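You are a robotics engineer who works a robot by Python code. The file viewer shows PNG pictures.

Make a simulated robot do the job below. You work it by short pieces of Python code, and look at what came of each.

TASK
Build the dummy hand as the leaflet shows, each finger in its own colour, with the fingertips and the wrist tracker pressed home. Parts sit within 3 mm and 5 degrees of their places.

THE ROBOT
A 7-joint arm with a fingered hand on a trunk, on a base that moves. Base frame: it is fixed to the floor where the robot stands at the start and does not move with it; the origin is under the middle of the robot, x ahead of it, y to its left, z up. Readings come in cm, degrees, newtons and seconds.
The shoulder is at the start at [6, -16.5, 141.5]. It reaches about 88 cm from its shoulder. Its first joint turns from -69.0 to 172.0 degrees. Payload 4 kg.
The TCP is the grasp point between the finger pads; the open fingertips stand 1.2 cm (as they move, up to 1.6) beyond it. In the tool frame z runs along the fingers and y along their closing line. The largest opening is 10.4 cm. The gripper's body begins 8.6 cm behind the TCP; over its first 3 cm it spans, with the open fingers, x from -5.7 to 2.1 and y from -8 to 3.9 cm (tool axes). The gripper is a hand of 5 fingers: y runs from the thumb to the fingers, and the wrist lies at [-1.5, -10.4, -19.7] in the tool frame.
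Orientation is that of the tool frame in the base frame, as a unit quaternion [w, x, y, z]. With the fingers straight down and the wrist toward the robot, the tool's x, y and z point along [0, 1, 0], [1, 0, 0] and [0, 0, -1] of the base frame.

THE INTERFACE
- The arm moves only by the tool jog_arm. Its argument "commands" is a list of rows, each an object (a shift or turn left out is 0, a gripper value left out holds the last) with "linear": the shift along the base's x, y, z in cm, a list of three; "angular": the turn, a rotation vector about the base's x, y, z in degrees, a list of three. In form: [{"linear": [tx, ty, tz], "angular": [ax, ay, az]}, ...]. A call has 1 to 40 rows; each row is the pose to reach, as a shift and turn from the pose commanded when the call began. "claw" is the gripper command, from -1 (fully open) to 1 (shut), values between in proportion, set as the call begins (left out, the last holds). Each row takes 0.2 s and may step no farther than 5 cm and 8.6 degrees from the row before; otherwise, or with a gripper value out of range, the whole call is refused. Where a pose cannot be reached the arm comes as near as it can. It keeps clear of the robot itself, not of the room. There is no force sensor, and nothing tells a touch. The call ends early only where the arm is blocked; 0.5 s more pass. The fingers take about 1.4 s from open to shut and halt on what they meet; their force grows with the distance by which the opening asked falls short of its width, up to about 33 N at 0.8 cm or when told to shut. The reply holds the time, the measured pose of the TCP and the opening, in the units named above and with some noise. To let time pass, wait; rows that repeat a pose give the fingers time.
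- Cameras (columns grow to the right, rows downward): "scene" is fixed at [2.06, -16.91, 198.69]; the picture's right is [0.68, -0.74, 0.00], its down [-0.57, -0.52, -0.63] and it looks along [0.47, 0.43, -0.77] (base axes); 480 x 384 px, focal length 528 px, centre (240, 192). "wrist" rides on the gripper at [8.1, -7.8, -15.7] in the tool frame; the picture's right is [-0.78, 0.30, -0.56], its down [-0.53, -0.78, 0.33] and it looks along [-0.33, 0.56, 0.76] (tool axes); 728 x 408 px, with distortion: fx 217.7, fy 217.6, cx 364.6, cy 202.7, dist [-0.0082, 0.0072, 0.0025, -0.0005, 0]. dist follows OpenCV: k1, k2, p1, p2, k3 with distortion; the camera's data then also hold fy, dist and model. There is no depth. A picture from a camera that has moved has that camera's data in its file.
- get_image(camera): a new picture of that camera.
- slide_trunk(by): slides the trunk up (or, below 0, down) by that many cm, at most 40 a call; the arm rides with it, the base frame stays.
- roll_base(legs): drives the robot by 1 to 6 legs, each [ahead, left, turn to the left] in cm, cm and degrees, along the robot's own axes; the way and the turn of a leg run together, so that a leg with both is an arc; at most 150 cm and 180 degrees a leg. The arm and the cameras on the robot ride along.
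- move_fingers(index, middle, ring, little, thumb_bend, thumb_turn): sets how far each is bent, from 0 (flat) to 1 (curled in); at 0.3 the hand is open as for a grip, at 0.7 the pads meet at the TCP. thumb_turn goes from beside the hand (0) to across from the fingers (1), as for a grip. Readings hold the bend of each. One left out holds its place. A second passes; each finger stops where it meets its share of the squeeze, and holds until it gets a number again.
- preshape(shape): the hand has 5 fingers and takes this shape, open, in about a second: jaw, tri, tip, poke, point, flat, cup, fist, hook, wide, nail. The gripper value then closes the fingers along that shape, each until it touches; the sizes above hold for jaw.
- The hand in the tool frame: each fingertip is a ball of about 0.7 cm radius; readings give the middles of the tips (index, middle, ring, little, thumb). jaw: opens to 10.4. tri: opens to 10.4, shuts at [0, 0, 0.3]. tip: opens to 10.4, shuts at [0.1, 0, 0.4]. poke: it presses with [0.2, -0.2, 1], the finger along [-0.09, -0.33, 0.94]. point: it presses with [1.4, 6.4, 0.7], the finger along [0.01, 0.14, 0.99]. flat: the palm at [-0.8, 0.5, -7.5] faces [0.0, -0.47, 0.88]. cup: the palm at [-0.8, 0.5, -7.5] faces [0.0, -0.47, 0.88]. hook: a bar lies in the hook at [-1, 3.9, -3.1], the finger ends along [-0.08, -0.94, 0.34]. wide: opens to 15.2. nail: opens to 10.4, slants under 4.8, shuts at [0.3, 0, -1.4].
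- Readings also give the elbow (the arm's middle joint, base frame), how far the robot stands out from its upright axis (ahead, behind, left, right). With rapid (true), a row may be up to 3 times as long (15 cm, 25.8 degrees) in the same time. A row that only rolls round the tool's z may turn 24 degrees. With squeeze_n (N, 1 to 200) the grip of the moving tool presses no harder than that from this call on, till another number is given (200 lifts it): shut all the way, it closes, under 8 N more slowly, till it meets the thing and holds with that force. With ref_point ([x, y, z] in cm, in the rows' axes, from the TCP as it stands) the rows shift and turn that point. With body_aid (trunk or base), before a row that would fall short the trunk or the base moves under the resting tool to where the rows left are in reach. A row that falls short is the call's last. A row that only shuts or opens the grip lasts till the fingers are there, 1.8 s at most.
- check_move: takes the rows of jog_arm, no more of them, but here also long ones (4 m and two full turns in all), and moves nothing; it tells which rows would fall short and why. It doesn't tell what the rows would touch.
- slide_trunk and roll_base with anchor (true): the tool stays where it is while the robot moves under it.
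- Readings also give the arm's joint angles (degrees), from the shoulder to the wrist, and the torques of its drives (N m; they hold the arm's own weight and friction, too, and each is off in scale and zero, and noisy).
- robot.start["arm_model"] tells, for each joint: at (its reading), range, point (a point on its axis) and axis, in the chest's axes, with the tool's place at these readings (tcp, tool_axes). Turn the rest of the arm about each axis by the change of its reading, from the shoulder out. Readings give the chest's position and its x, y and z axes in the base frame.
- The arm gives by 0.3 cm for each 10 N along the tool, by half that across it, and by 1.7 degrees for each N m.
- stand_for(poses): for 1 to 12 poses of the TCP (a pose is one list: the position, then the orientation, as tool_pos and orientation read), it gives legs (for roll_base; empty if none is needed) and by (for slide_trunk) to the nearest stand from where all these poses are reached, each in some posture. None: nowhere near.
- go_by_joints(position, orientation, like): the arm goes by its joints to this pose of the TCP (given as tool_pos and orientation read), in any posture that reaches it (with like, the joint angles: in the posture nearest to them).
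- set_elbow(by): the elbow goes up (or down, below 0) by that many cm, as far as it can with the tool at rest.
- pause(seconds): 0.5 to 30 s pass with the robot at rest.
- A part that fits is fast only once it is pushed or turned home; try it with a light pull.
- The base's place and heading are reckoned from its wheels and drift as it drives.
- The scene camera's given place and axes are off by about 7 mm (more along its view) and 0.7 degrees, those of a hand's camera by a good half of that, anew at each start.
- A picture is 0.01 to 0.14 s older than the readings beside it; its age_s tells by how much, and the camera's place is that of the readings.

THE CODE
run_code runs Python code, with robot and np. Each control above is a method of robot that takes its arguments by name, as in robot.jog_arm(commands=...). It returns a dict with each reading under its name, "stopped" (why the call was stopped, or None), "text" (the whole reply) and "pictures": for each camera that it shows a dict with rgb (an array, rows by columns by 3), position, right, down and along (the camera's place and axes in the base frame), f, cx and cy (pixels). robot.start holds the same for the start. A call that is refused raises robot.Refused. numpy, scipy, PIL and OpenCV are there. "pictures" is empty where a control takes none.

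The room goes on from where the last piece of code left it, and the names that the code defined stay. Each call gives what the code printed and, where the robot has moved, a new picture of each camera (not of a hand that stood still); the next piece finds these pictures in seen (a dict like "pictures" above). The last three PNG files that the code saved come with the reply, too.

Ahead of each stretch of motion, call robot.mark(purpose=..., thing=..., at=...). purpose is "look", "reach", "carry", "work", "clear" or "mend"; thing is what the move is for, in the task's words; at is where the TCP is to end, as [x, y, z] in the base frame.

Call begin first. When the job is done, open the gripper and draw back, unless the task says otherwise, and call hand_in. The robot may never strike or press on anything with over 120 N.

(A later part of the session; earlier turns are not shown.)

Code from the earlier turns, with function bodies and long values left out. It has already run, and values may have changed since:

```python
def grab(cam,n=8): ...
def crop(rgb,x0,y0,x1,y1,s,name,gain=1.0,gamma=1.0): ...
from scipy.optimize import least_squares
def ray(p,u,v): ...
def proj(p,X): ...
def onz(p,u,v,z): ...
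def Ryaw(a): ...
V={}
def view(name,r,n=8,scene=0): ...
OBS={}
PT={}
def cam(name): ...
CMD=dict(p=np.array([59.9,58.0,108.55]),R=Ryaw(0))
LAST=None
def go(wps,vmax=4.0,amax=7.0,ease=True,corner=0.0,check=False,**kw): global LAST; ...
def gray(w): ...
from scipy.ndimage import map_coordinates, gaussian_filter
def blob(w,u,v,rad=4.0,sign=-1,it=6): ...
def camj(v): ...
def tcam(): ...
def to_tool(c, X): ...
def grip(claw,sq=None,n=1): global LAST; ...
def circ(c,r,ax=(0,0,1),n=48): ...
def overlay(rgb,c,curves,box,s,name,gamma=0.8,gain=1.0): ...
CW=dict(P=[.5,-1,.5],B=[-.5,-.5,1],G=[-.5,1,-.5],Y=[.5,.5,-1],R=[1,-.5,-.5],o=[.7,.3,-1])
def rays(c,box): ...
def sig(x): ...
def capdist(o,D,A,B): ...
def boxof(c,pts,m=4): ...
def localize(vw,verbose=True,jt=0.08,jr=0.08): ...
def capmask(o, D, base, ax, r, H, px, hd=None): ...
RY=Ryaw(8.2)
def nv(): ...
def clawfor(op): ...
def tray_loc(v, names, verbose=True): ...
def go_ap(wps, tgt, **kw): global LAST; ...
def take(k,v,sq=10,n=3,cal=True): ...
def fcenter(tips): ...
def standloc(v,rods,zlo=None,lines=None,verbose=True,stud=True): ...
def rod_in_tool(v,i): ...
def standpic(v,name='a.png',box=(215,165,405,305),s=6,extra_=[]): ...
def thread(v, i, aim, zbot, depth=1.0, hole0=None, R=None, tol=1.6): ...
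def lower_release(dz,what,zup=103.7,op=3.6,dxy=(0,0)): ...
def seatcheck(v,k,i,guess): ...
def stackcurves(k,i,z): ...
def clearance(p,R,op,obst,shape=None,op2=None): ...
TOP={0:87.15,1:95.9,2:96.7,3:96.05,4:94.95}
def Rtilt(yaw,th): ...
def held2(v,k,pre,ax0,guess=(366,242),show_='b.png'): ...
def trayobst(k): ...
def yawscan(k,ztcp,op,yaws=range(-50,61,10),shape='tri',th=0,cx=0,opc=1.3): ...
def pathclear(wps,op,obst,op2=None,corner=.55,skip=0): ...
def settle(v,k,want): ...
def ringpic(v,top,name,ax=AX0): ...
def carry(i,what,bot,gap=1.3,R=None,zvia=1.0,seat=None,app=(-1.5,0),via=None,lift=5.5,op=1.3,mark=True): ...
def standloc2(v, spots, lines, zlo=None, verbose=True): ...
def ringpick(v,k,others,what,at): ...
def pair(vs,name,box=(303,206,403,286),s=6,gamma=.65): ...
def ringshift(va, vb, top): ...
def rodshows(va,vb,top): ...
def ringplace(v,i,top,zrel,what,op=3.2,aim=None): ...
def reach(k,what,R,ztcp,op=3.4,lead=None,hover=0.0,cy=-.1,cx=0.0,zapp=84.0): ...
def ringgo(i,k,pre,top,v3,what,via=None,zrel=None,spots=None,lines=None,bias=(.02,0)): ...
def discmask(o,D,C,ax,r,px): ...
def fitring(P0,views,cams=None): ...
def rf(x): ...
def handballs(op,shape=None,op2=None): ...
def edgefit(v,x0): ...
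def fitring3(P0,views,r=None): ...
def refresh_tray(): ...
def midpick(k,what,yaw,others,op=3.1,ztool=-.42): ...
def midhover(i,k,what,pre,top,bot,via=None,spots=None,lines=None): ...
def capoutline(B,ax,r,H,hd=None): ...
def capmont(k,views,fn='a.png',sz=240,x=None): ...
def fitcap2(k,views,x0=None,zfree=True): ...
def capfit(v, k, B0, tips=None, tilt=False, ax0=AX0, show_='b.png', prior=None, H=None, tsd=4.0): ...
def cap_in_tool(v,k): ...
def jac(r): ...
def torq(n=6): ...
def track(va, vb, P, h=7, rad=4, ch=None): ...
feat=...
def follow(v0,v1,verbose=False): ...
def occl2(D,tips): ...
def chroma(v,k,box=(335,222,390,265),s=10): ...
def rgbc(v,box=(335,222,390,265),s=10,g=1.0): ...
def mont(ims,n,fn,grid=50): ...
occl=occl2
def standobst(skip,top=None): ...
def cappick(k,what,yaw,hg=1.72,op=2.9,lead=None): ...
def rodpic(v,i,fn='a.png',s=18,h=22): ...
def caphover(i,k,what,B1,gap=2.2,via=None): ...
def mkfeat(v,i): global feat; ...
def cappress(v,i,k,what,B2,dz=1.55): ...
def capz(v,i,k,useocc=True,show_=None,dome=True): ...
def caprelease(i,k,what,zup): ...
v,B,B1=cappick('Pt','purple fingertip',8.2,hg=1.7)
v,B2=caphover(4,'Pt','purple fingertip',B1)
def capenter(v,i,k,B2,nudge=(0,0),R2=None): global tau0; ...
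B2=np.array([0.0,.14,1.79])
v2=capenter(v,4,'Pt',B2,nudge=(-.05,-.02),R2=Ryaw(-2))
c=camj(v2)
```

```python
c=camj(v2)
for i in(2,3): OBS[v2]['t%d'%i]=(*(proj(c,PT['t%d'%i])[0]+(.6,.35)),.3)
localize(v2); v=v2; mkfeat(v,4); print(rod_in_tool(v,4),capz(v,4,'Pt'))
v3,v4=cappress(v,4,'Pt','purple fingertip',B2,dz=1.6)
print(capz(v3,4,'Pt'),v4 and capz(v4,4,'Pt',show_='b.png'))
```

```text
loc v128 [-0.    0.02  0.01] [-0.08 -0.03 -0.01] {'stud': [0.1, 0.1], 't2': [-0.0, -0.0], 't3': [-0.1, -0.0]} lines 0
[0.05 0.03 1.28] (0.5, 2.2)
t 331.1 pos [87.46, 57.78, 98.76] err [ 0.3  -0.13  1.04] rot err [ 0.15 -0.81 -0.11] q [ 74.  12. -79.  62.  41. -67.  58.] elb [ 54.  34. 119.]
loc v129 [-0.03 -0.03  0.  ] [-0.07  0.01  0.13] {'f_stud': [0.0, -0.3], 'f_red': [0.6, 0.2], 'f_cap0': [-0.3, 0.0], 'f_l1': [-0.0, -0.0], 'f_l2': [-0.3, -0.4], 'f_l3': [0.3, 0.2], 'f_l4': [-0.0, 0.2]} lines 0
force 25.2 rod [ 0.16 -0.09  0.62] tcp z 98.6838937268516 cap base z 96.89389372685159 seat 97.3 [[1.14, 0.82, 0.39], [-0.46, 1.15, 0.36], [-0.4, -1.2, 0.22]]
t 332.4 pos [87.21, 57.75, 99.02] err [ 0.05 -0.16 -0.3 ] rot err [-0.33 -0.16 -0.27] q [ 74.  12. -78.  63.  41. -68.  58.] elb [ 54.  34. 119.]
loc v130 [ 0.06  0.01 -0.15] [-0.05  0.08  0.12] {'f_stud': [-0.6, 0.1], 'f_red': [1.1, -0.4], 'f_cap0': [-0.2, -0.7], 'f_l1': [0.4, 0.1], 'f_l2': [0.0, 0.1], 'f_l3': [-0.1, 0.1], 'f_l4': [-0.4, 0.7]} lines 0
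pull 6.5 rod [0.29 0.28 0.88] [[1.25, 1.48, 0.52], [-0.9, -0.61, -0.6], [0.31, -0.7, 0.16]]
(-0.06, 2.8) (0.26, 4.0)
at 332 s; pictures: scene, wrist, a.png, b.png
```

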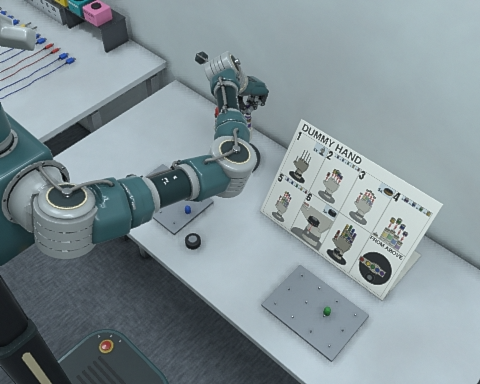

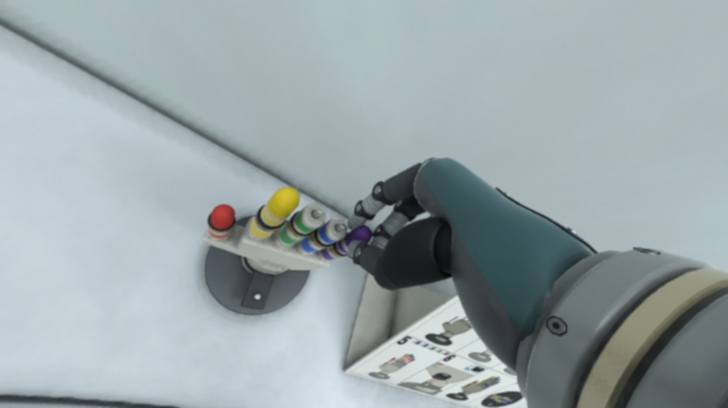

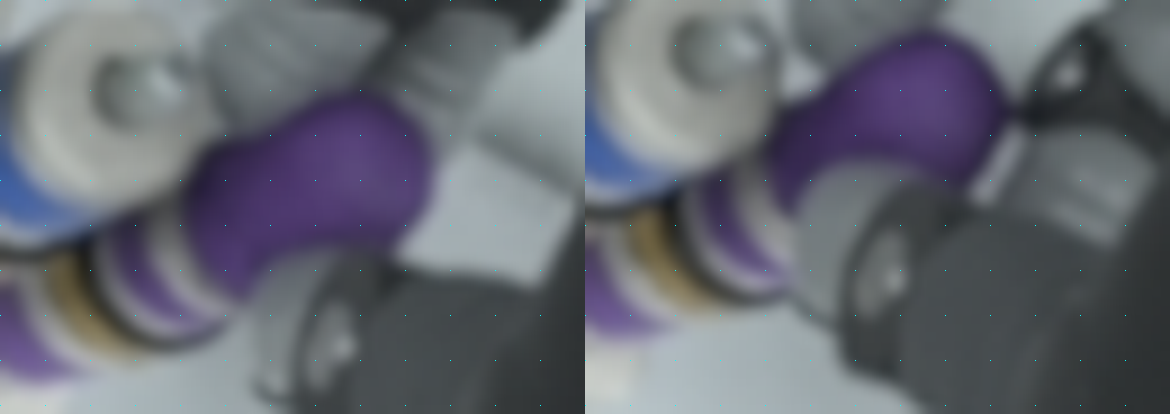

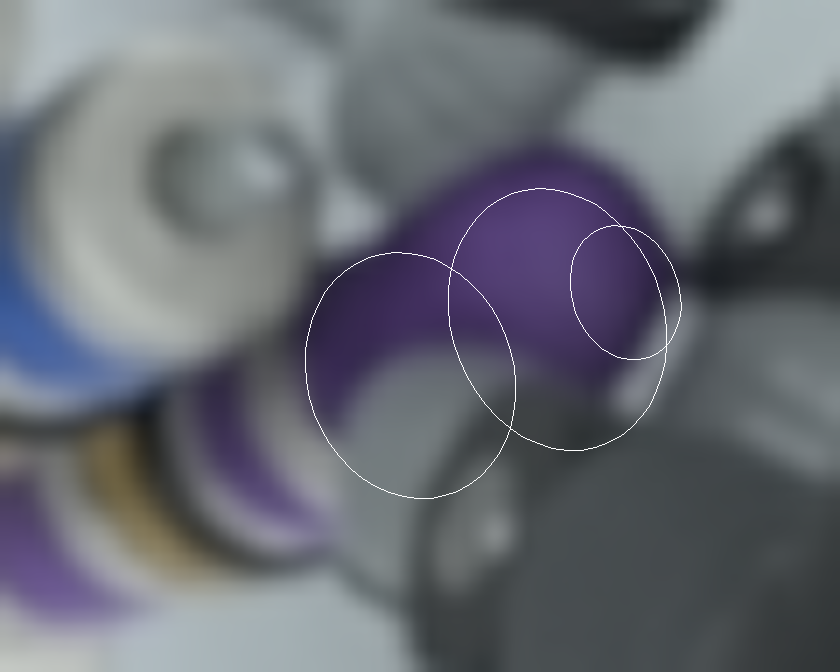

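```python
print(LAST['text'])
mont([rgbc(q,box=(195,175,405,325),s=3,g=.9) for q in('v128','v129','v130')],2,'a.png',30)
for q in('v128','v129','v130'):
    c=cam(q); print(q,V[q]['tcp'],np.round(blob(V[q],*proj(c,PT['stud'])[0],5,1)-proj(c,PT['stud'])[0],2))
# room features: leaflet corner and table, followed from v128
c=camj('v128')
room={'leaf':onz(c,346,372,76.1),'leaf2':onz(c,430,398,79.0),'tray':onz(c,200,407,76.9)}
for q in('v129','v130'):
    print(q,{k:np.round(track('v128',q,np.ravel(P),h=6)[1],2).tolist() for k,P in list(room.items())[:2]})
    print({k:np.round(track('v128',q,P,h=5)[1],2).tolist() for k,P in feat.items()})
    print({i:np.round(track('v128',q,PT['t%d'%i],h=5)[1],2).tolist() for i in(2,3)},np.round(track('v128',q,np.array([*PT['t1'][:2],100.5]),h=9)[1],2))
```

```text
time: 332.4
tool_pos: [87.21, 57.75, 99.02]
orientation: [0.003, 0.721, 0.693, -0.001]
opening: 0.53
shape: tri
bend: [0.62, 0.76, 1.0, 1.0, 0.68, 1.0]
fingertips: [[1.25, 1.48, 0.52], [-0.9, -0.61, -0.6], [-2.51, -0.56, -6.54], [-3.68, -0.62, -7.09], [0.31, -0.7, 0.16]]
joint angles: [74.1, 12.4, -78.4, 63.2, 41.4, -68.5, 58.0]
joint torques: [33.93, -1.48, 8.47, 1.92, -0.52, 1.43, 0.25]
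elbow: [54.02, 33.85, 119.47]
joints allow a turn about the tool's z of: [50.0, -80.0]
trunk travel left (down, up): [-77.8, 13.2]
robot x, y, heading: [15.9, 55.42, 0.5]
stands out: [76.1, 24.0, 24.0, 29.7]
chest position: [15.86, 54.79, 128.34]
chest axes: [[0.9999, 0.01, -0.0035], [-0.0099, 0.9999, 0.0023], [0.0035, -0.0022, 1.0]]
v128 [87.2  57.8  99.37] [0.61 0.08]
v129 [87.46 57.78 98.76] [-0.22  0.62]
v130 [87.21 57.75 99.02] [ 0.73 -0.46]
v129 {'leaf': [0.3, 0.75], 'leaf2': [0.05, 0.52]}
{'f_stud': [-0.12, 0.75], 'f_red': [-0.98, 0.03], 'f_cap0': [0.01, 0.01], 'f_l1': [-0.04, 0.18], 'f_l2': [0.43, 0.61], 'f_l3': [-0.02, 0.04], 'f_l4': [0.38, 0.12]}
{2: [0.02, 0.01], 3: [-0.01, 1.0]} [1.42 0.03]
v130 {'leaf': [0.92, -0.03], 'leaf2': [0.97, 0.33]}
{'f_stud': [0.86, -0.33], 'f_red': [-1.29, -0.07], 'f_cap0': [-0.01, 0.0], 'f_l1': [-0.44, -0.82], 'f_l2': [0.15, -0.75], 'f_l3': [0.37, -0.82], 'f_l4': [0.82, -1.35]}
{2: [1.09, -1.63], 3: [0.15, -1.36]} [ 0.02 -1.5 ]
at 332 s; pictures: a.png
```

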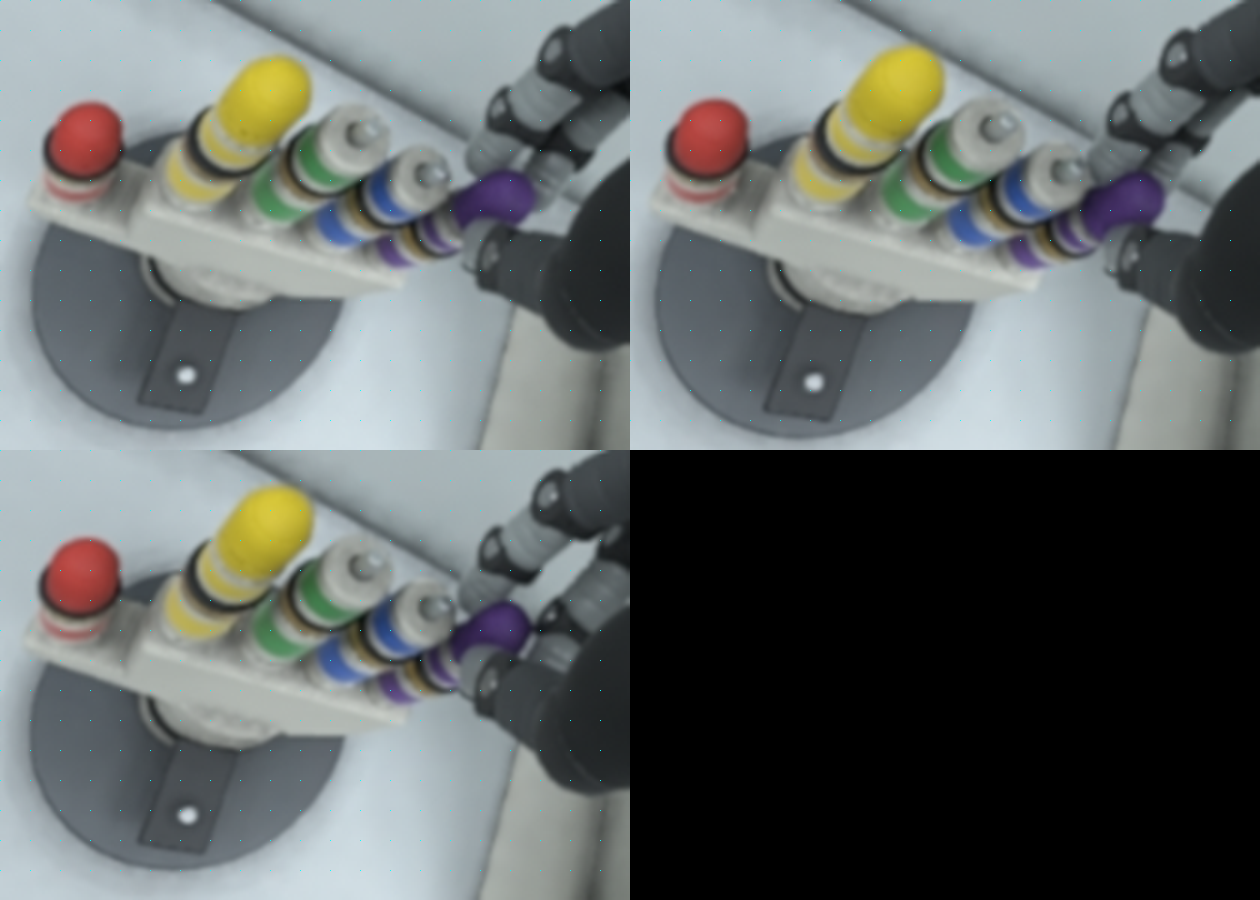

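```python
b0=V['v125']['read']['bend']; print(b0)
robot.mark(purpose='clear',thing='purple fingertip',at=[round(CMD['p'][0],1),round(CMD['p'][1]-.4,1),102.3])
r=robot.move_fingers(index=float(b0[0]),thumb_bend=float(b0[4])); LAST=r; print(r['fingertips'],r['bend'],r['tool_pos'],r['joint torques'])
v5=nv(); view(v5,r,n=6); crop(V[v5]['rgb'],290,190,420,290,8,'a.png')
```

```text
[0.59, 0.59, 0.95, 0.96, 0.59, 1.0]
[[1.29, 1.85, 0.52], [-0.96, -0.39, -0.35], [-2.51, -0.56, -6.54], [-3.68, -0.62, -7.09], [0.36, -2.04, 0.29]] [0.6, 0.75, 1.0, 1.0, 0.58, 0.99] [87.23, 58.11, 99.3] [30.01, -0.18, 6.85, 0.69, -0.33, 0.47, 0.03]
at 333 s; pictures: scene, wrist, a.png
```

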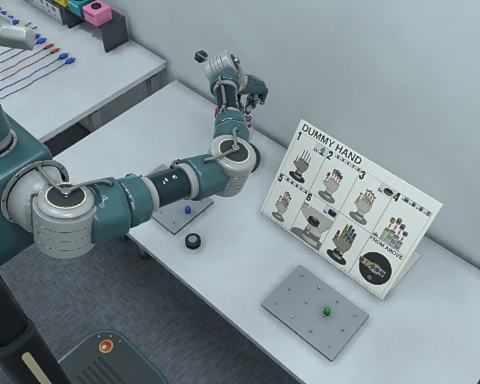

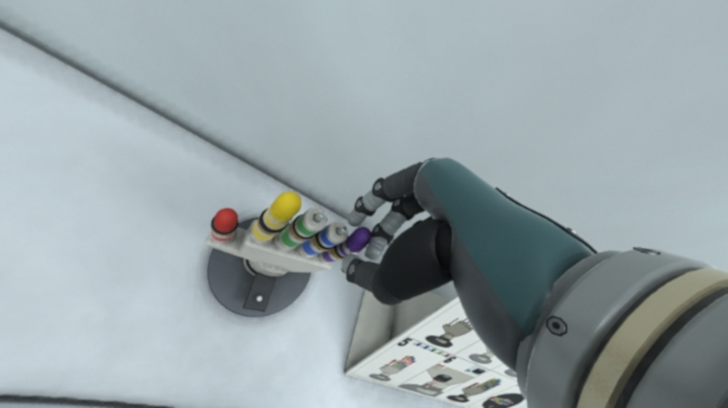

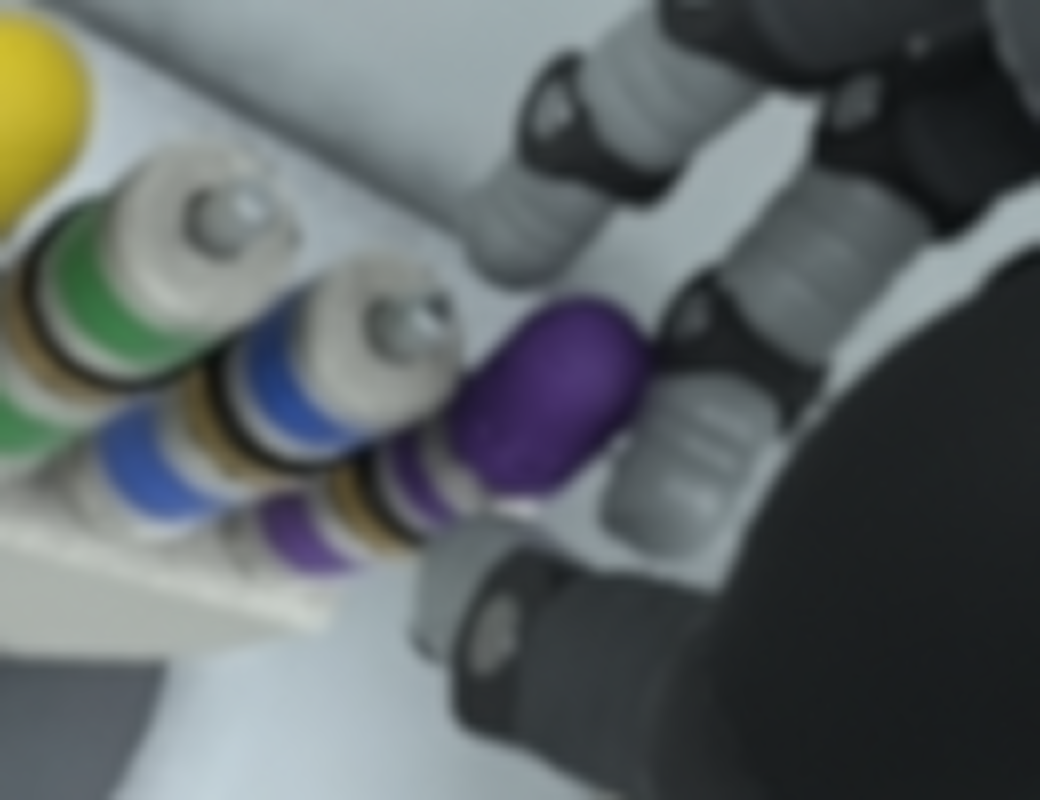

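```python
p0=CMD['p'].copy()
r=go([(p0+[0,-.35,.8],None),(np.array([p0[0],p0[1]-.35,102.0]),None)],vmax=1.0,ease=False); print(r['fingertips'],r['joint torques'])
v6=nv(); view(v6,r,n=8); standloc2(v6,[],[]); c=camj(v6)
overlay(V[v6]['rgb'],c,[(circ(PT['t%d'%i],.26),'red') for i in(2,3)]+[(circ([*PT['t%d'%i][:2],TOP[i]],r_),'yellow') for i in(2,3,4) for r_ in(.9,)]+[(L,'white') for L in capoutline([*PT['t4'][:2],97.3],[0,0,1],.8,2.5)],(280,205,375,280),11,'a.png')
```

```text
t 334.4 pos [87.34, 57.6, 101.94] err [ 0.18  0.04 -0.06] rot err [ 0.08 -0.24 -0.11] q [ 76.  13. -77.  64.  43. -71.  57.] elb [ 54.  34. 121.]
[[0.67, 2.05, 0.39], [-1.04, -0.39, -0.29], [-2.51, -0.56, -6.54], [-3.68, -0.62, -7.09], [0.3, -2.25, 0.28]] [29.67, 0.6, 6.85, 0.58, -0.38, 0.37, 0.04]
loc v132 [ 0.05 -0.01  0.03] [ 0.02  0.09 -0.02] {'stud': [0.1, 0.4]} lines 0
at 334 s; pictures: scene, wrist, a.png
```

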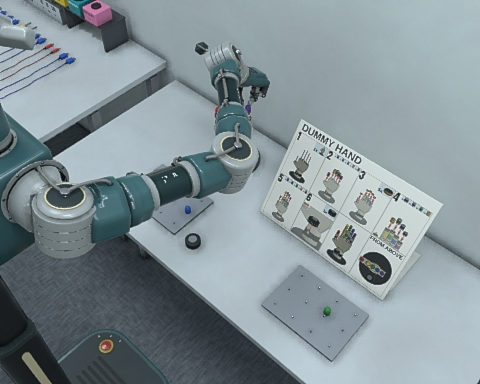

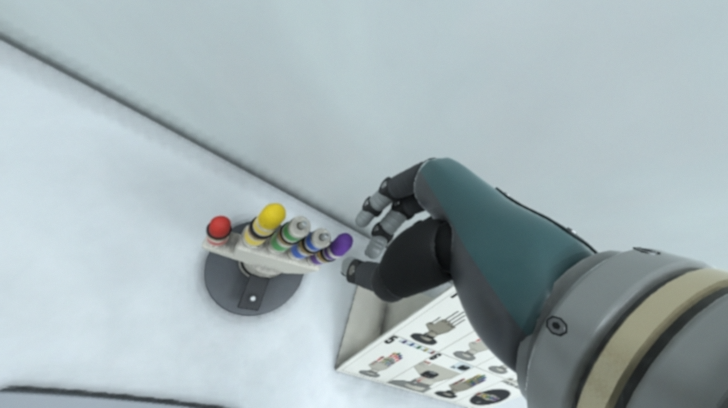

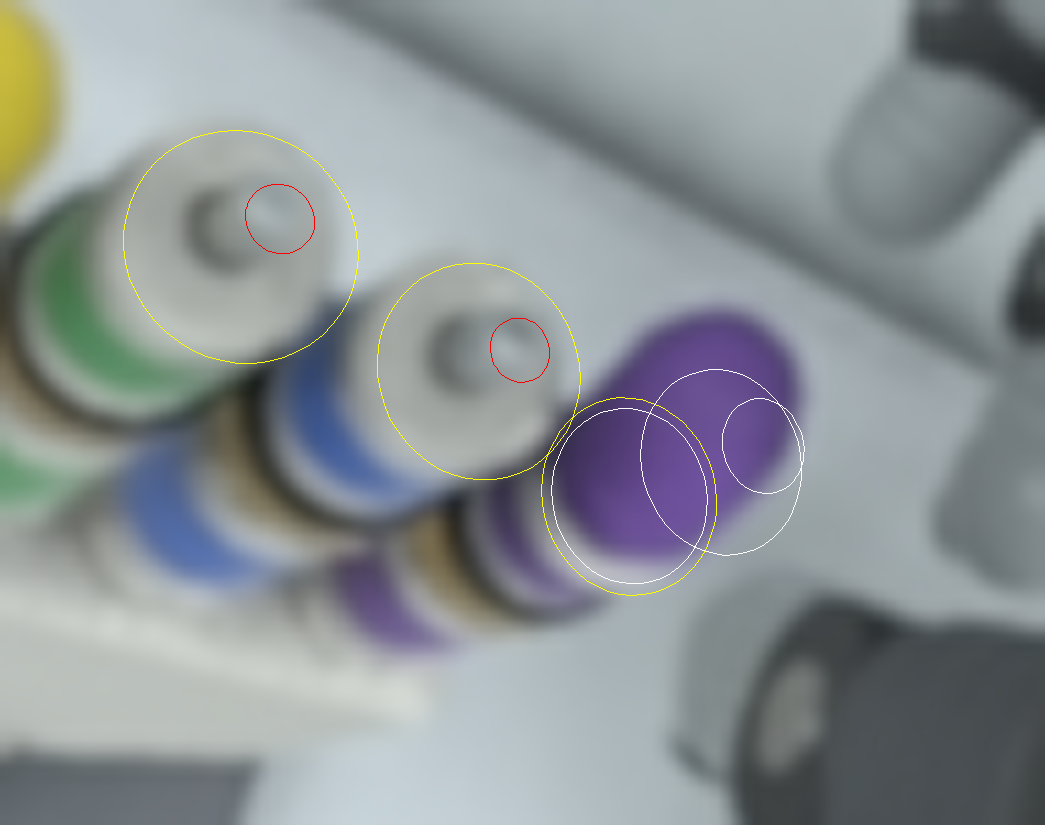

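```python
def tipobs(v,rods):
    # locate the camera from the bore-and-rod spots on top of the short segments
    c=camj(v); w=V[v]; g=gray(w)
    for i in rods:
        T=PT['t%d'%i]; a=proj(c,[*T[:2],TOP[i]])[0]; print(i,np.round(np.array(blob(w,*a,3.2))-a,2))
def captilt(vs,i,k,show_='a.png',occ=False,extra=None,H=2.5):
    T=PT['t%d'%i]; z0=TOP[i]; data=[]
    for v in vs:
        w=V[v]; c=camj(v); box=boxof(c,np.r_[circ([*T[:2],z0+.25],.8),circ([*T[:2],z0+2.8],1.3)],3); D=rays(c,box)
        ok=~occl(rays(tcam(),box),w['read']['fingertips']) if occ else np.ones(D.shape[:2],bool)
        # leave out the band of the same colour below and the neighbours in front
        o=c['position']; ok&=~((capdist(o,D,np.array([*T[:2],z0-1.3]),np.array([*T[:2],z0-.55]))<1.08)&(capdist(o,D,np.array([*T[:2],z0+.9]),np.array([*T[:2],z0+1.5]))>1.02))
        data.append(((w['rgb']@np.array(CW[k[0]]))[box[1]:box[3],box[0]:box[2]],c,D,ok))
    def pose(x):
        ax=np.array([x[0],x[1],1.]); ax/=np.linalg.norm(ax); return np.array([T[0],T[1],z0+.4+x[2]])-ax*.4,ax
    def f(x):
        B,ax=pose(x); res=[]
        for img,c,D,ok in data:
            m=gaussian_filter(capmask(c['position'],D,B,ax,.8,H,np.linalg.norm(B-c['position'])/c['f']),1.4)
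            h,w_=m.shape; U,Vv=np.meshgrid(np.linspace(-1,1,w_),np.linspace(-1,1,h)); A=np.stack([m,m*U,m*Vv,m*U*U,m*Vv*Vv,m*U*Vv,np.ones_like(m)],-1)[ok]
            res.append(A@np.linalg.lstsq(A,img[ok],rcond=None)[0]-img[ok])
        return np.concatenate(res)
    s=least_squares(f,[0.001,0.001,.05],x_scale=[.02,.02,.05]); B,ax=pose(s.x)
    print(k,vs,'tilt x,y deg',np.degrees(s.x[:2]).round(1),'dz %.2f'%s.x[2],'rms %.1f'%np.sqrt(np.mean(s.fun**2)))
    if show_:
        c=camj(vs[0]); u,w_=proj(c,[*T[:2],z0+1.2])[0]; overlay(V[vs[0]]['rgb'],c,[(L,'white') for L in capoutline(B,ax,.8,H)]+[(circ([*T[:2],z0],.9),'yellow')],(int(u)-32,int(w_)-24,int(u)+26,int(w_)+24),14,show_)
    return B,ax
c=camj(v6)
for i,d in((2,(-.6,-.6)),(3,(-.6,-.4))): OBS[v6]['t%d'%i]=(*(proj(c,PT['t%d'%i])[0]+d),.3)
localize(v6)
Bp,axp=captilt([v6],4,'Pt'); print(Bp,axp)
captilt([v6],1,'Yt','b.png'); captilt([v6],0,'Rt',None)
for q in('v124','v127','v128'): captilt([q],1,'Yt',None); captilt([q],0,'Rt',None)
s=grab('scene',12); crop(s['rgb'],205,70,285,150,11,'c.png')
```

```text
loc v132 [ 0.05 -0.    0.01] [ 0.07  0.13 -0.02] {'stud': [-0.2, 0.2], 't2': [0.0, 0.1], 't3': [0.1, -0.0]} lines 0
Pt ['v132'] tilt x,y deg [23.9  9.7] dz 0.00 rms 2.4
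[87.17 57.8  97.34] [0.38 0.15 0.91]
Yt ['v132'] tilt x,y deg [4.3 1.3] dz -0.19 rms 6.8
Rt ['v132'] tilt x,y deg [4.1 5.2] dz -0.29 rms 6.0
Yt ['v124'] tilt x,y deg [-0.5 -0.3] dz 0.03 rms 5.7
Rt ['v124'] tilt x,y deg [6.7 0.2] dz -0.13 rms 9.2
Yt ['v127'] tilt x,y deg [ 3.  -2.7] dz -0.12 rms 4.3
Rt ['v127'] tilt x,y deg [6.2 2. ] dz -0.17 rms 4.7
Yt ['v128'] tilt x,y deg [ 3.3 -1.3] dz -0.08 rms 5.9
Rt ['v128'] tilt x,y deg [4.9 2.1] dz -0.05 rms 5.7
at 334 s; pictures: a.png, b.png, c.png
```

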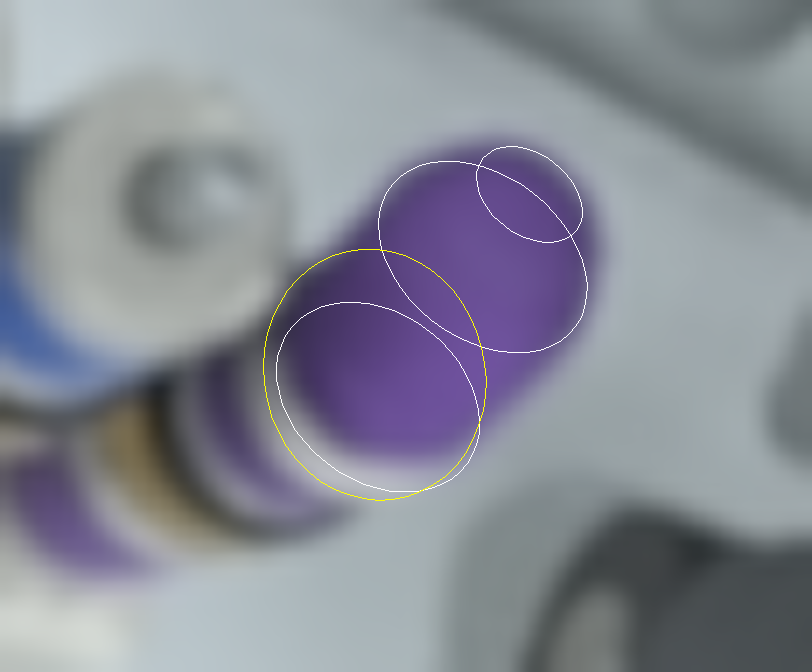

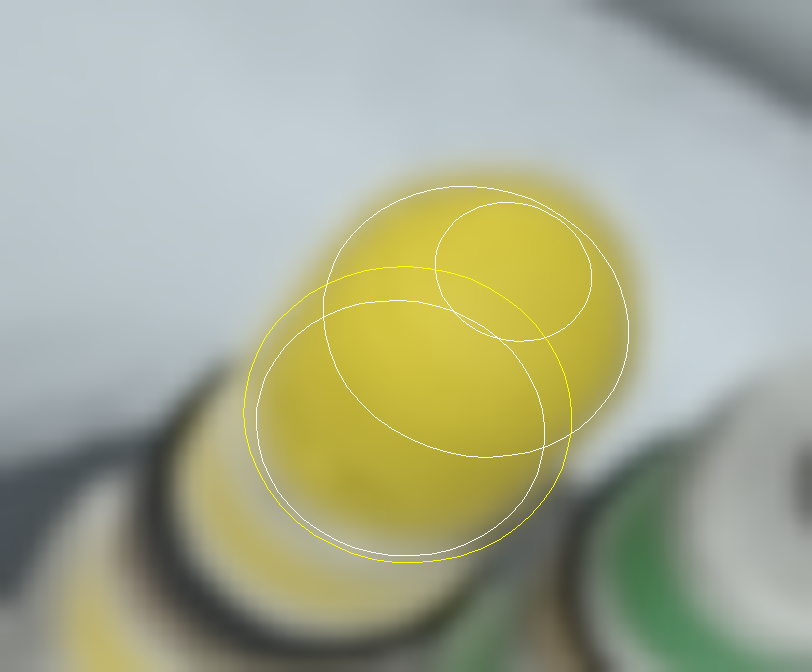

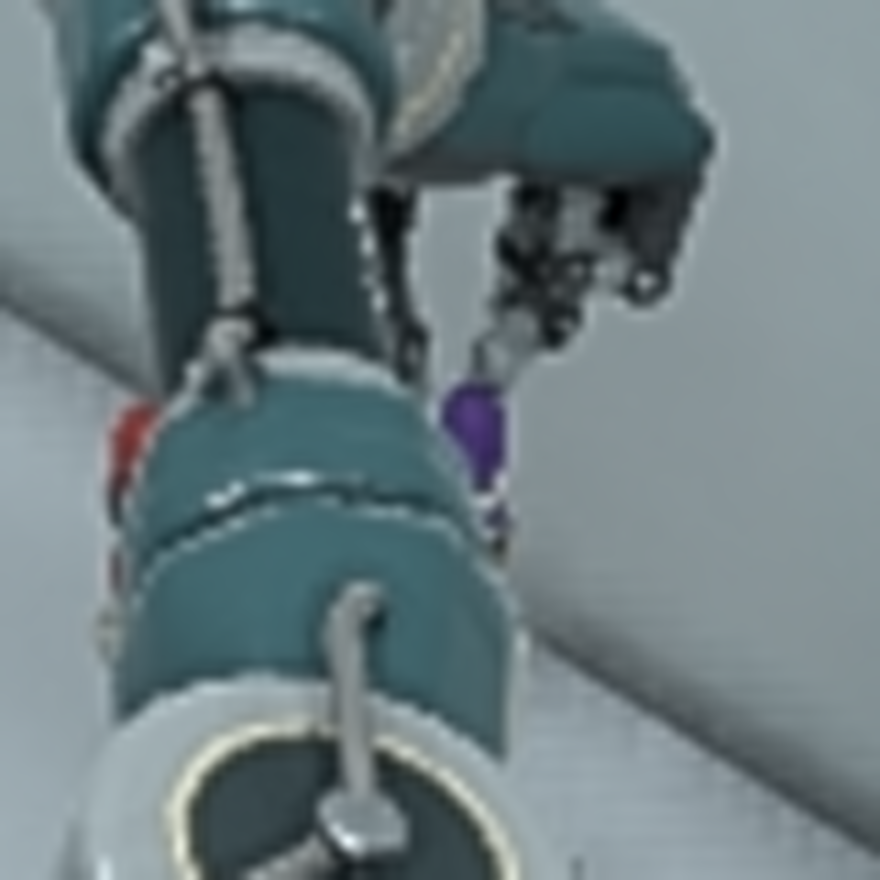

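```python
def captilt2(vs,i,k,dzs,show_='a.png',H=2.5,hp=.3):
    T=PT['t%d'%i]; z0=TOP[i]; data=[]
    for v in vs:
        w=V[v]; c=camj(v); box=boxof(c,np.r_[circ([*T[:2],z0+.25],.9),circ([*T[:2],z0+2.8],1.6)],3); D=rays(c,box); o=c['position']
        ok=~occl(rays(tcam(),box),w['read']['fingertips'])
        ok&=~((capdist(o,D,np.array([*T[:2],z0-1.3]),np.array([*T[:2],z0-.55]))<1.08)&(capdist(o,D,np.array([*T[:2],z0+.5]),np.array([*T[:2],z0+1.5]))>1.02))
        T3=PT['t%d'%(i-1)]; ok&=~(capdist(o,D,np.array([*T3[:2],TOP[i-1]-2]),np.array([*T3[:2],TOP[i-1]-.5]))<1.1)
        data.append(((w['rgb']@np.array(CW[k[0]]))[box[1]:box[3],box[0]:box[2]],c,D,ok))
    out=[]
    for dz in dzs:
        def pose(x):
            ax=np.array([x[0],x[1],1.]); ax/=np.linalg.norm(ax); return np.array([T[0]+x[2],T[1]+x[3],z0+dz]),ax
        def f(x):
            B,ax=pose(x); res=[]
            for img,c,D,ok in data:
                m=gaussian_filter(capmask(c['position'],D,B,ax,.8,H,np.linalg.norm(B-c['position'])/c['f']),1.4)
                h,w_=m.shape; U,Vv=np.meshgrid(np.linspace(-1,1,w_),np.linspace(-1,1,h)); A=np.stack([m,m*U,m*Vv,m*U*U,m*Vv*Vv,m*U*Vv,np.ones_like(m)],-1)[ok]
                res.append(A@np.linalg.lstsq(A,img[ok],rcond=None)[0]-img[ok])
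            return np.concatenate(res)
        s=least_squares(f,[.2,.1,.01,.01],x_scale=[.02,.02,.05,.05]); B,ax=pose(s.x); out.append((B,ax))
        print('dz',dz,'tilt',np.degrees(np.arctan(s.x[:2])).round(1),'base off',s.x[2:],'dome centre off',(B+ax*1.7-[*T[:2],z0]).round(2),'rms %.2f'%np.sqrt(np.mean(s.fun**2)))
    return out
out=captilt2([v6],4,'Pt',[.1,.3,.5,.7])
c=camj(v6); overlay(V[v6]['rgb'],c,[(L,'white') for L in capoutline(*out[1],.8,2.5)],(315,220,373,268),14,'a.png')
cs=cam('S'); T=PT['t4']
overlay(s['rgb'],cs,[(L,'white') for L in capoutline(*out[1],.8,2.5)]+[(circ([*T[:2],z],.92),'yellow') for z in(97.3,96.3)]+[(circ([*PT['t0'][:2],92.9],.8),'yellow')],(210,95,260,130),20,'b.png')
```

```text
dz 0.1 tilt [8.1 9.9] base off [ 0.11 -0.02] dome centre off [0.35 0.27 1.76] rms 1.13
dz 0.3 tilt [ 7.  10.3] base off [0.04 0.06] dome centre off [0.25 0.36 1.96] rms 1.11
dz 0.5 tilt [ 5.9 10.7] base off [-0.02  0.14] dome centre off [0.15 0.46 2.16] rms 1.11
dz 0.7 tilt [ 4.8 11.1] base off [-0.09  0.22] dome centre off [0.05 0.55 2.36] rms 1.11
at 334 s; pictures: a.png, b.png
```

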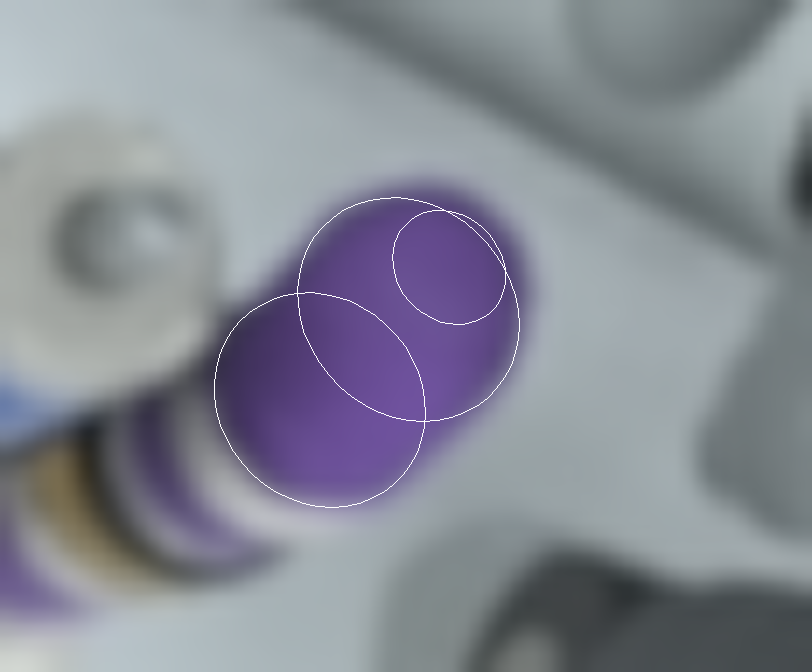

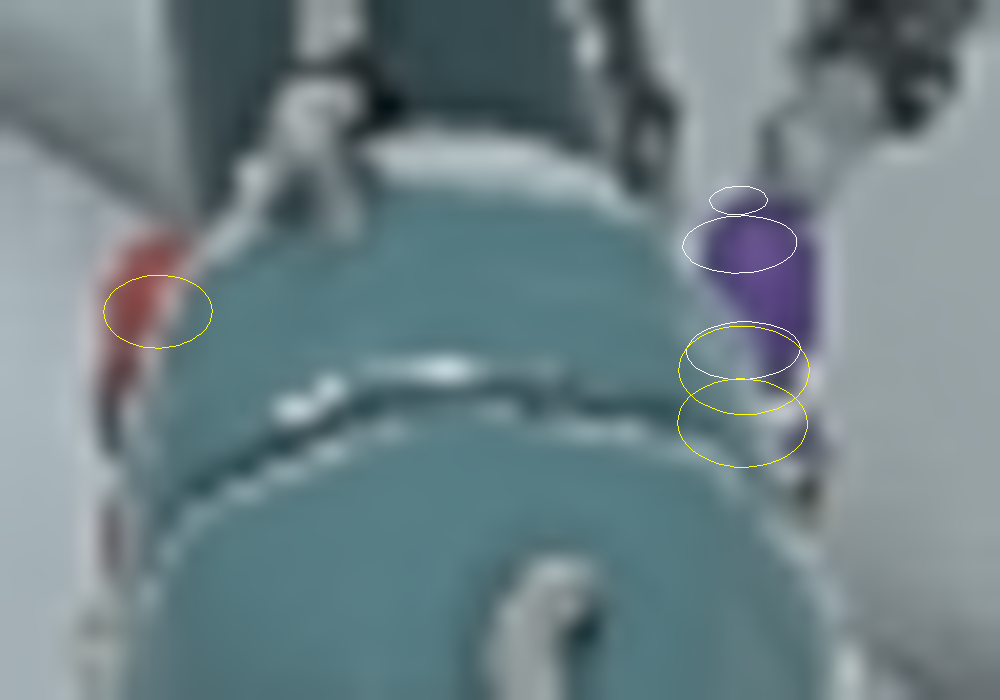

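```python
R=CMD['R']; rod=CMD['p']+R@rod_in_tool(v6,4); base=rod-[0,0,PT['t4'][2]+.1-TOP[4]]   # seat centre in commanded coordinates
G=base+[.21,.26,.22+1.3]; tgt=G-R@[0,.05,.36]; print(base,tgt,tgt-CMD['p'])
robot.mark(purpose='mend',thing='purple fingertip',at=tgt.round(1).tolist())
# the middle finger opens during the first, level part of the way
r=go([(np.array([*tgt[:2],CMD['p'][2]-.3]),None),(tgt+[0,0,2.0],None),(tgt,None)],vmax=.75,ease=False,claw=clawfor(2.9),squeeze_n=200); print(r['fingertips'])
v7=nv(); view(v7,r,n=6); tau0=r['joint torques'][0]
r=grip(1,10,3); v8=nv(); view(v8,r,n=8); print(fcenter(r['fingertips']),r['joint torques'],tau0)
def standview(v,rods,fn='a.png',i=4,loc=True):
    if loc: standloc2(v,[],[])
    c=camj(v)
    overlay(V[v]['rgb'],c,[(circ(PT['t%d'%j],.26),'red') for j in rods]+[(circ([*PT['t%d'%j][:2],TOP[j]],r_),'yellow') for j in rods for r_ in(.3,.9)]+[(L,'white') for L in capoutline([*PT['t%d'%i][:2],TOP[i]],[0,0,1],.8,2.5)],(295,200,385,272),11,fn)
standview(v7,(2,3),'a.png'); standview(v8,(2,3),'b.png')
```

```text
[87.27 57.82 97.47] [87.43 58.08 99.35] [ 0.27  0.52 -2.65]
t 335.9 pos [87.49, 58.12, 99.24] err [ 0.06  0.04 -0.11] rot err [ 0.08 -0.08  0.06] q [ 74.  11. -77.  62.  41. -68.  57.] elb [ 54.  34. 119.]
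[[0.82, 2.09, 0.41], [-0.95, 2.04, 0.38], [-2.52, -0.72, -5.54], [-3.55, -0.8, -6.18], [0.07, -2.18, 0.32]]
t 337.8 None open 0.94 tips [[0.94, 1.34, 0.41], [-0.92, 1.17, 0.26], [0.05, -1.13, 0.28]] [87.61, 58.08, 99.37]
[0.1  0.25 1.38] [31.24, 0.12, 6.98, 0.71, -0.48, 0.35, 0.06] 30.28
loc v133 [ 0.02  0.04 -0.01] [-0.07  0.02 -0.04] {'stud': [-0.3, 0.1]} lines 0
loc v134 [0.07 0.01 0.03] [ 0.    0.14 -0.05] {'stud': [0.0, 0.6]} lines 0
at 338 s; pictures: scene, wrist, a.png, b.png
```

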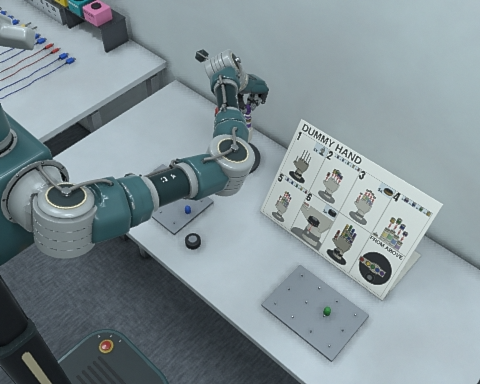

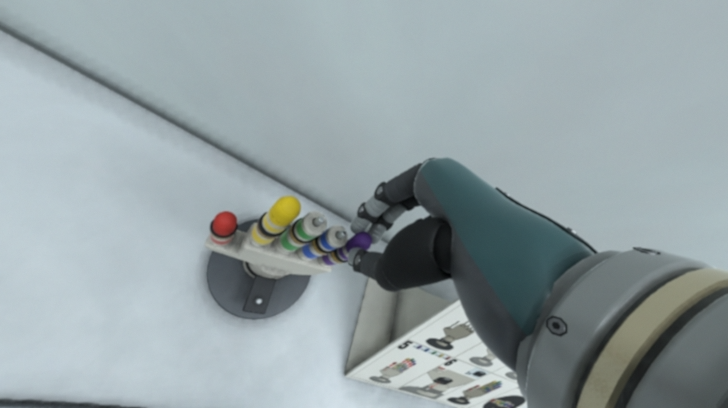

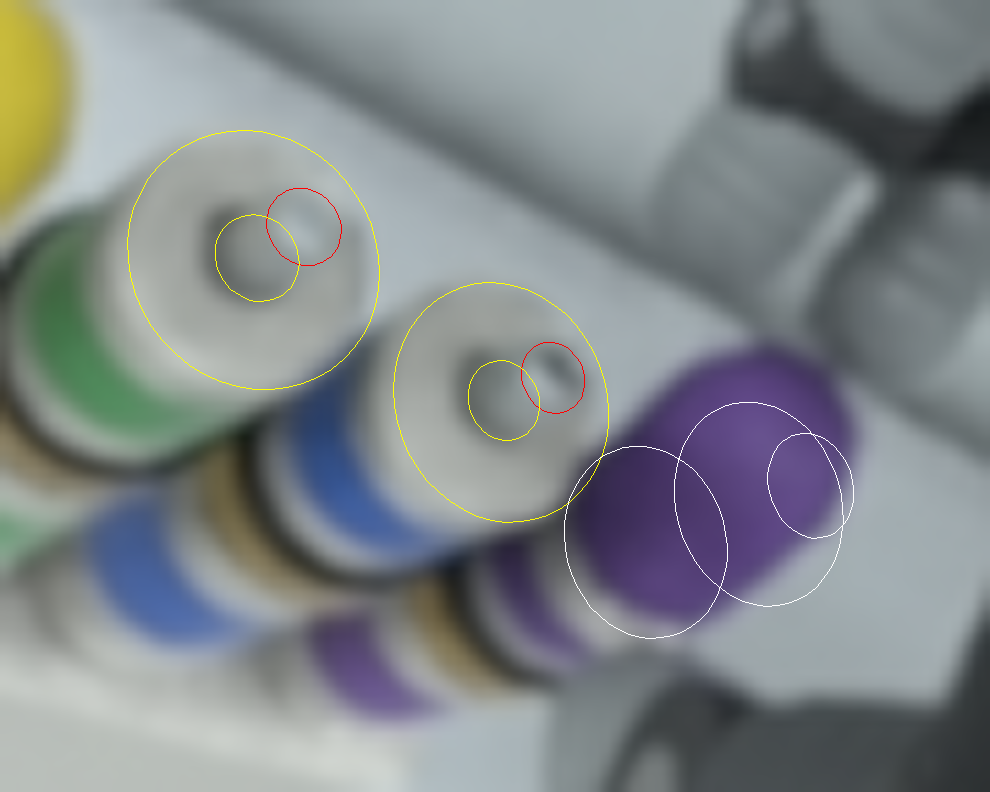

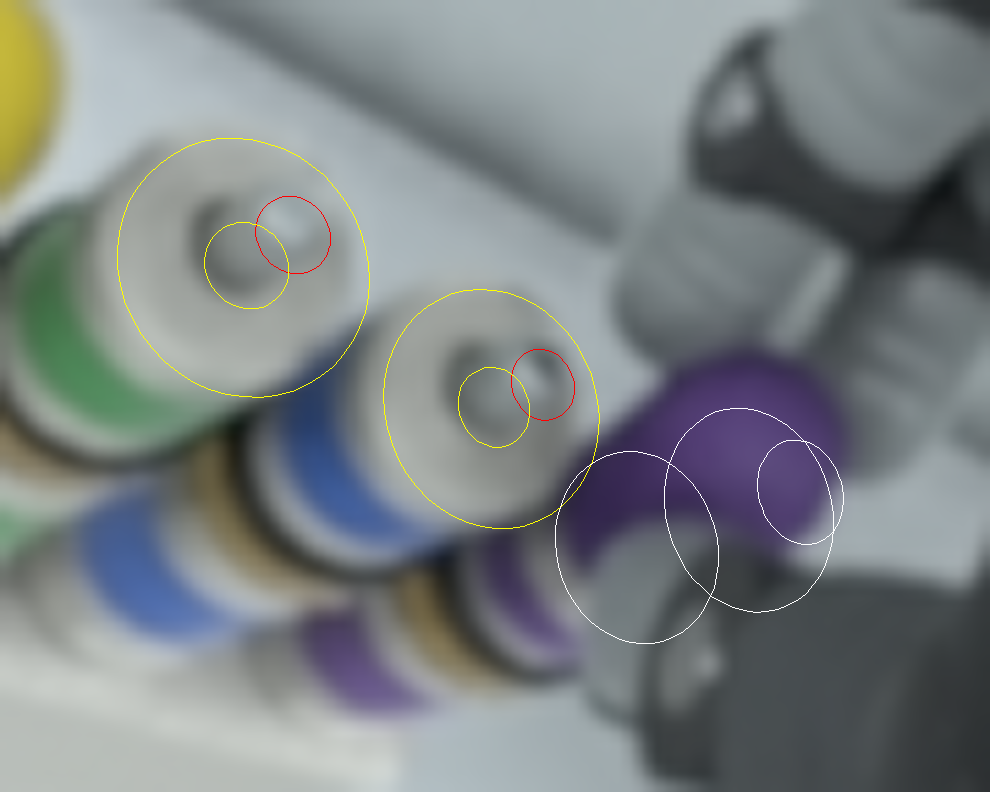

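```python
from scipy.optimize import minimize
def track(va,vb,P,h=7,rad=3.0,ch=None):
    ca,cb=camj(va),cam(vb); a=proj(ca,P)[0]; b=proj(cb,P)[0]
    g=np.arange(-h,h+.1,.7); X,Y=np.meshgrid(g,g); Wt=np.exp(-(X**2+Y**2)/(2*(h*.6)**2))
    # the patch is carried over as a plane through P that faces the camera
    D=np.array([ray(ca,a[0]+dx,a[1]+dy)[1] for dx,dy in((0,0),(2,0),(0,2))]); n=D[0]; Q=ca['position']+D*(((P-ca['position'])@n)/(D@n))[:,None]; q=proj(cb,Q); M=np.array([q[1]-q[0],q[2]-q[0]]).T/2
    X2=M[0,0]*X+M[0,1]*Y; Y2=M[1,0]*X+M[1,1]*Y
    def cut(v,p):
        x0,y0=max(int(p[0])-h-9,0),max(int(p[1])-h-9,0); return gaussian_filter(V[v]['rgb'][y0:y0+2*h+19,x0:x0+2*h+19],(.6,.6,0)),np.array([x0,y0])
    Ia,oa=cut(va,a); Ib,ob=cut(vb,b)
    A=np.stack([map_coordinates(Ia[...,j],[a[1]-oa[1]+Y,a[0]-oa[0]+X],order=1,mode='nearest') for j in range(3)])
    def f(d):
        Bq=np.stack([map_coordinates(Ib[...,j],[b[1]-ob[1]+d[1]+Y2,b[0]-ob[0]+d[0]+X2],order=1,mode='nearest') for j in range(3)])
        Am=np.stack([(Bq*Wt).ravel(),(np.ones_like(Bq)*Wt).ravel()],1); y=(A*Wt).ravel(); e=Am@np.linalg.lstsq(Am,y,rcond=None)[0]-y
        return np.sqrt(np.mean(e**2))
    s=np.arange(-rad,rad+.01,.75); d0=min(((dx,dy) for dx in s for dy in s),key=f)
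    o=minimize(f,d0,method='Nelder-Mead',options=dict(initial_simplex=np.array(d0)+np.array([[0,0],[.4,0],[0,.4]]),xatol=.02,fatol=1e-3))
    return b+o.x,o.x,o.fun
def topfeat(rods):
    global feat
    feat={'f_stud':PT['stud'].copy()}
    for j in rods: feat['f_top%d'%j]=np.array([*PT['t%d'%j][:2],TOP[j]+.2]); feat['f_mid%d'%j]=np.array([*PT['t%d'%j][:2],TOP[j]-2.3])+[-.75,.5,0]
    for k,P in feat.items(): PT[k]=P
def dome(v,i,k,show_=None):
    # centre of the dome relative to where it belongs, as (across, along) the rod's direction in the picture, in cm
    w=V[v]; c=camj(v); T=PT['t%d'%i]; C0=np.array([*T[:2],TOP[i]+1.7]); o=c['position']; n=(C0-o)/np.linalg.norm(C0-o)
    e2=np.array([0,0,1.])-n*n[2]; sv=np.linalg.norm(e2); e2/=sv; e1=np.cross(e2,n)
    box=boxof(c,np.r_[circ(C0,1.5,n)],1); D=rays(c,box); ok=~occl(rays(tcam(),box),w['read']['fingertips']); ok&=(D@e2)*np.linalg.norm(C0-o)>-.15
    img=(w['rgb']@np.array(CW[k[0]]))[box[1]:box[3],box[0]:box[2]]
    def pose(x):
        C=C0+e1*x[0]+e2*x[1]; ax=C-np.array([*T[:2],TOP[i]+.2])-e2*x[1]; ax/=np.linalg.norm(ax); return C-ax*1.7,ax
    def f(x):
        B,ax=pose(x); m=gaussian_filter(capmask(o,D,B,ax,x[2],1.7+x[2],np.linalg.norm(B-o)/c['f']),1.4)
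        h,w_=m.shape; U,Vv=np.meshgrid(np.linspace(-1,1,w_),np.linspace(-1,1,h)); A=np.stack([m,m*U,m*Vv,np.ones_like(m)],-1)[ok]
        return np.r_[A@np.linalg.lstsq(A,img[ok],rcond=None)[0]-img[ok],(x[2]-.81)*300]
    s=least_squares(lambda y:f(y-[1,1,0]),[1.1,1.05,.81],x_scale=.05,diff_step=1e-3); x=s.x-[1,1,0]
    print(v,k,'dome across %.2f (dir %s) as height %.2f  r %.2f rms %.1f'%(x[0],e1[:2].round(2),x[1]/sv,x[2],np.sqrt(np.mean(s.fun**2))))
    if show_:
        u,w_=proj(c,C0)[0]; overlay(w['rgb'],c,[(L,'white') for L in capoutline(*pose(x),.8,2.5)]+[(circ(C0,.81,n),'yellow')],(int(u)-36,int(w_)-22,int(u)+22,int(w_)+26),14,show_)
    return x
c=camj(v7)
for i in(2,3): OBS[v7]['t%d'%i]=(*(proj(c,PT['t%d'%i])[0]+(-.1,-.7)),.25)
localize(v7); v=v7; topfeat((2,3))
for q in('v128','v129','v130','v131','v132',v8): follow(v,q); dome(q,4,'Pt')
dome(v7,4,'Pt')
r=go([(CMD['p']+[-.12,-.15,-.35],None),(CMD['p']+[-.3,-.36,-.95],None)],vmax=.18,ease=False,claw=1,squeeze_n=12); print(r['fingertips'],r['joint torques'],'force %.1f'%((tau0-r['joint torques'][0])/.64))
v9=nv(); view(v9,r,n=8); follow(v,v9); dome(v9,4,'Pt','b.png'); standview(v9,(2,3),'a.png',loc=False)
```

```text
loc v133 [ 0.02  0.04 -0.02] [-0.06  0.08 -0.03] {'stud': [-0.4, -0.2], 't2': [-0.0, 0.0], 't3': [0.0, 0.1]} lines 0
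loc v128 [ 0.   -0.03  0.04] [-0.12  0.02  0.06] {'f_stud': [0.3, 0.2], 'f_top2': [-0.0, -0.1], 'f_mid2': [-0.1, 0.0], 'f_top3': [-0.1, 0.3], 'f_mid3': [-0.1, -0.3]} lines 0
v128 Pt dome across -0.00 (dir [0.74 0.68]) as height 0.51  r 0.78 rms 1.4
loc v129 [-0.02 -0.03  0.03] [-0.07  0.05  0.19] {'f_stud': [0.3, 0.0], 'f_top2': [0.0, 0.3], 'f_mid2': [-0.2, 0.1], 'f_top3': [-0.0, -0.2], 'f_mid3': [-0.1, -0.2]} lines 0
v129 Pt dome across -0.01 (dir [0.73 0.68]) as height 0.01  r 0.77 rms 1.5
loc v130 [-0.    0.01 -0.02] [-0.06  0.15  0.1 ] {'f_stud': [-0.1, -0.1], 'f_top2': [-0.1, 0.1], 'f_mid2': [0.2, -0.1], 'f_top3': [0.0, 0.2], 'f_mid3': [-0.1, -0.1]} lines 0
v130 Pt dome across 0.18 (dir [0.72 0.7 ]) as height 0.12  r 0.81 rms 1.6
loc v131 [ 0.02  0.01 -0.  ] [-0.01  0.12 -0.05] {'f_stud': [0.0, 0.1], 'f_top2': [0.1, 0.1], 'f_mid2': [-0.0, -0.1], 'f_top3': [0.1, 0.1], 'f_mid3': [-0.1, -0.1]} lines 0
v131 Pt dome across 0.36 (dir [0.73 0.69]) as height 0.17  r 0.74 rms 1.9
loc v132 [0.02 0.   0.01] [0.07 0.22 0.04] {'f_stud': [0.0, 0.1], 'f_top2': [0.3, 0.1], 'f_mid2': [-0.0, 0.0], 'f_top3': [-0.2, 0.0], 'f_mid3': [-0.1, -0.1]} lines 0
v132 Pt dome across 0.39 (dir [0.72 0.69]) as height 0.12  r 0.79 rms 1.5
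loc v134 [ 0.01 -0.01 -0.  ] [0.03 0.33 0.  ] {'f_stud': [0.0, -0.1], 'f_top2': [-0.0, 0.1], 'f_mid2': [-0.1, -0.1], 'f_top3': [0.1, 0.0], 'f_mid3': [-0.0, 0.1]} lines 0
v134 Pt dome across 0.23 (dir [0.75 0.67]) as height 0.11  r 0.80 rms 1.0
v133 Pt dome across 0.34 (dir [0.75 0.66]) as height 0.09  r 0.80 rms 1.1
t 339.3 pos [87.31, 57.84, 99.12] err [0.18 0.12 0.72] rot err [ 0.4  -0.41  0.06] q [ 73.  12. -77.  63.  41. -68.  57.] elb [ 54.  34. 119.]
[[0.88, 1.19, 0.4], [-0.92, 1.17, 0.26], [-2.43, -0.45, -6.52], [-3.71, -0.56, -7.05], [-0.02, -1.1, 0.34]] [19.6, 1.32, 3.02, 0.18, 0.42, -0.81, -0.06] force 16.7
loc v135 [-0.02  0.   -0.03] [-0.    0.12  0.14] {'f_stud': [-0.1, -0.2], 'f_top2': [0.1, -0.0], 'f_mid2': [0.1, 0.1], 'f_top3': [-0.0, 0.3], 'f_mid3': [-0.1, -0.2]} lines 0
v135 Pt dome across 0.04 (dir [0.72 0.69]) as height -0.03  r 0.79 rms 1.3
at 339 s; pictures: scene, wrist, b.png, a.png
```

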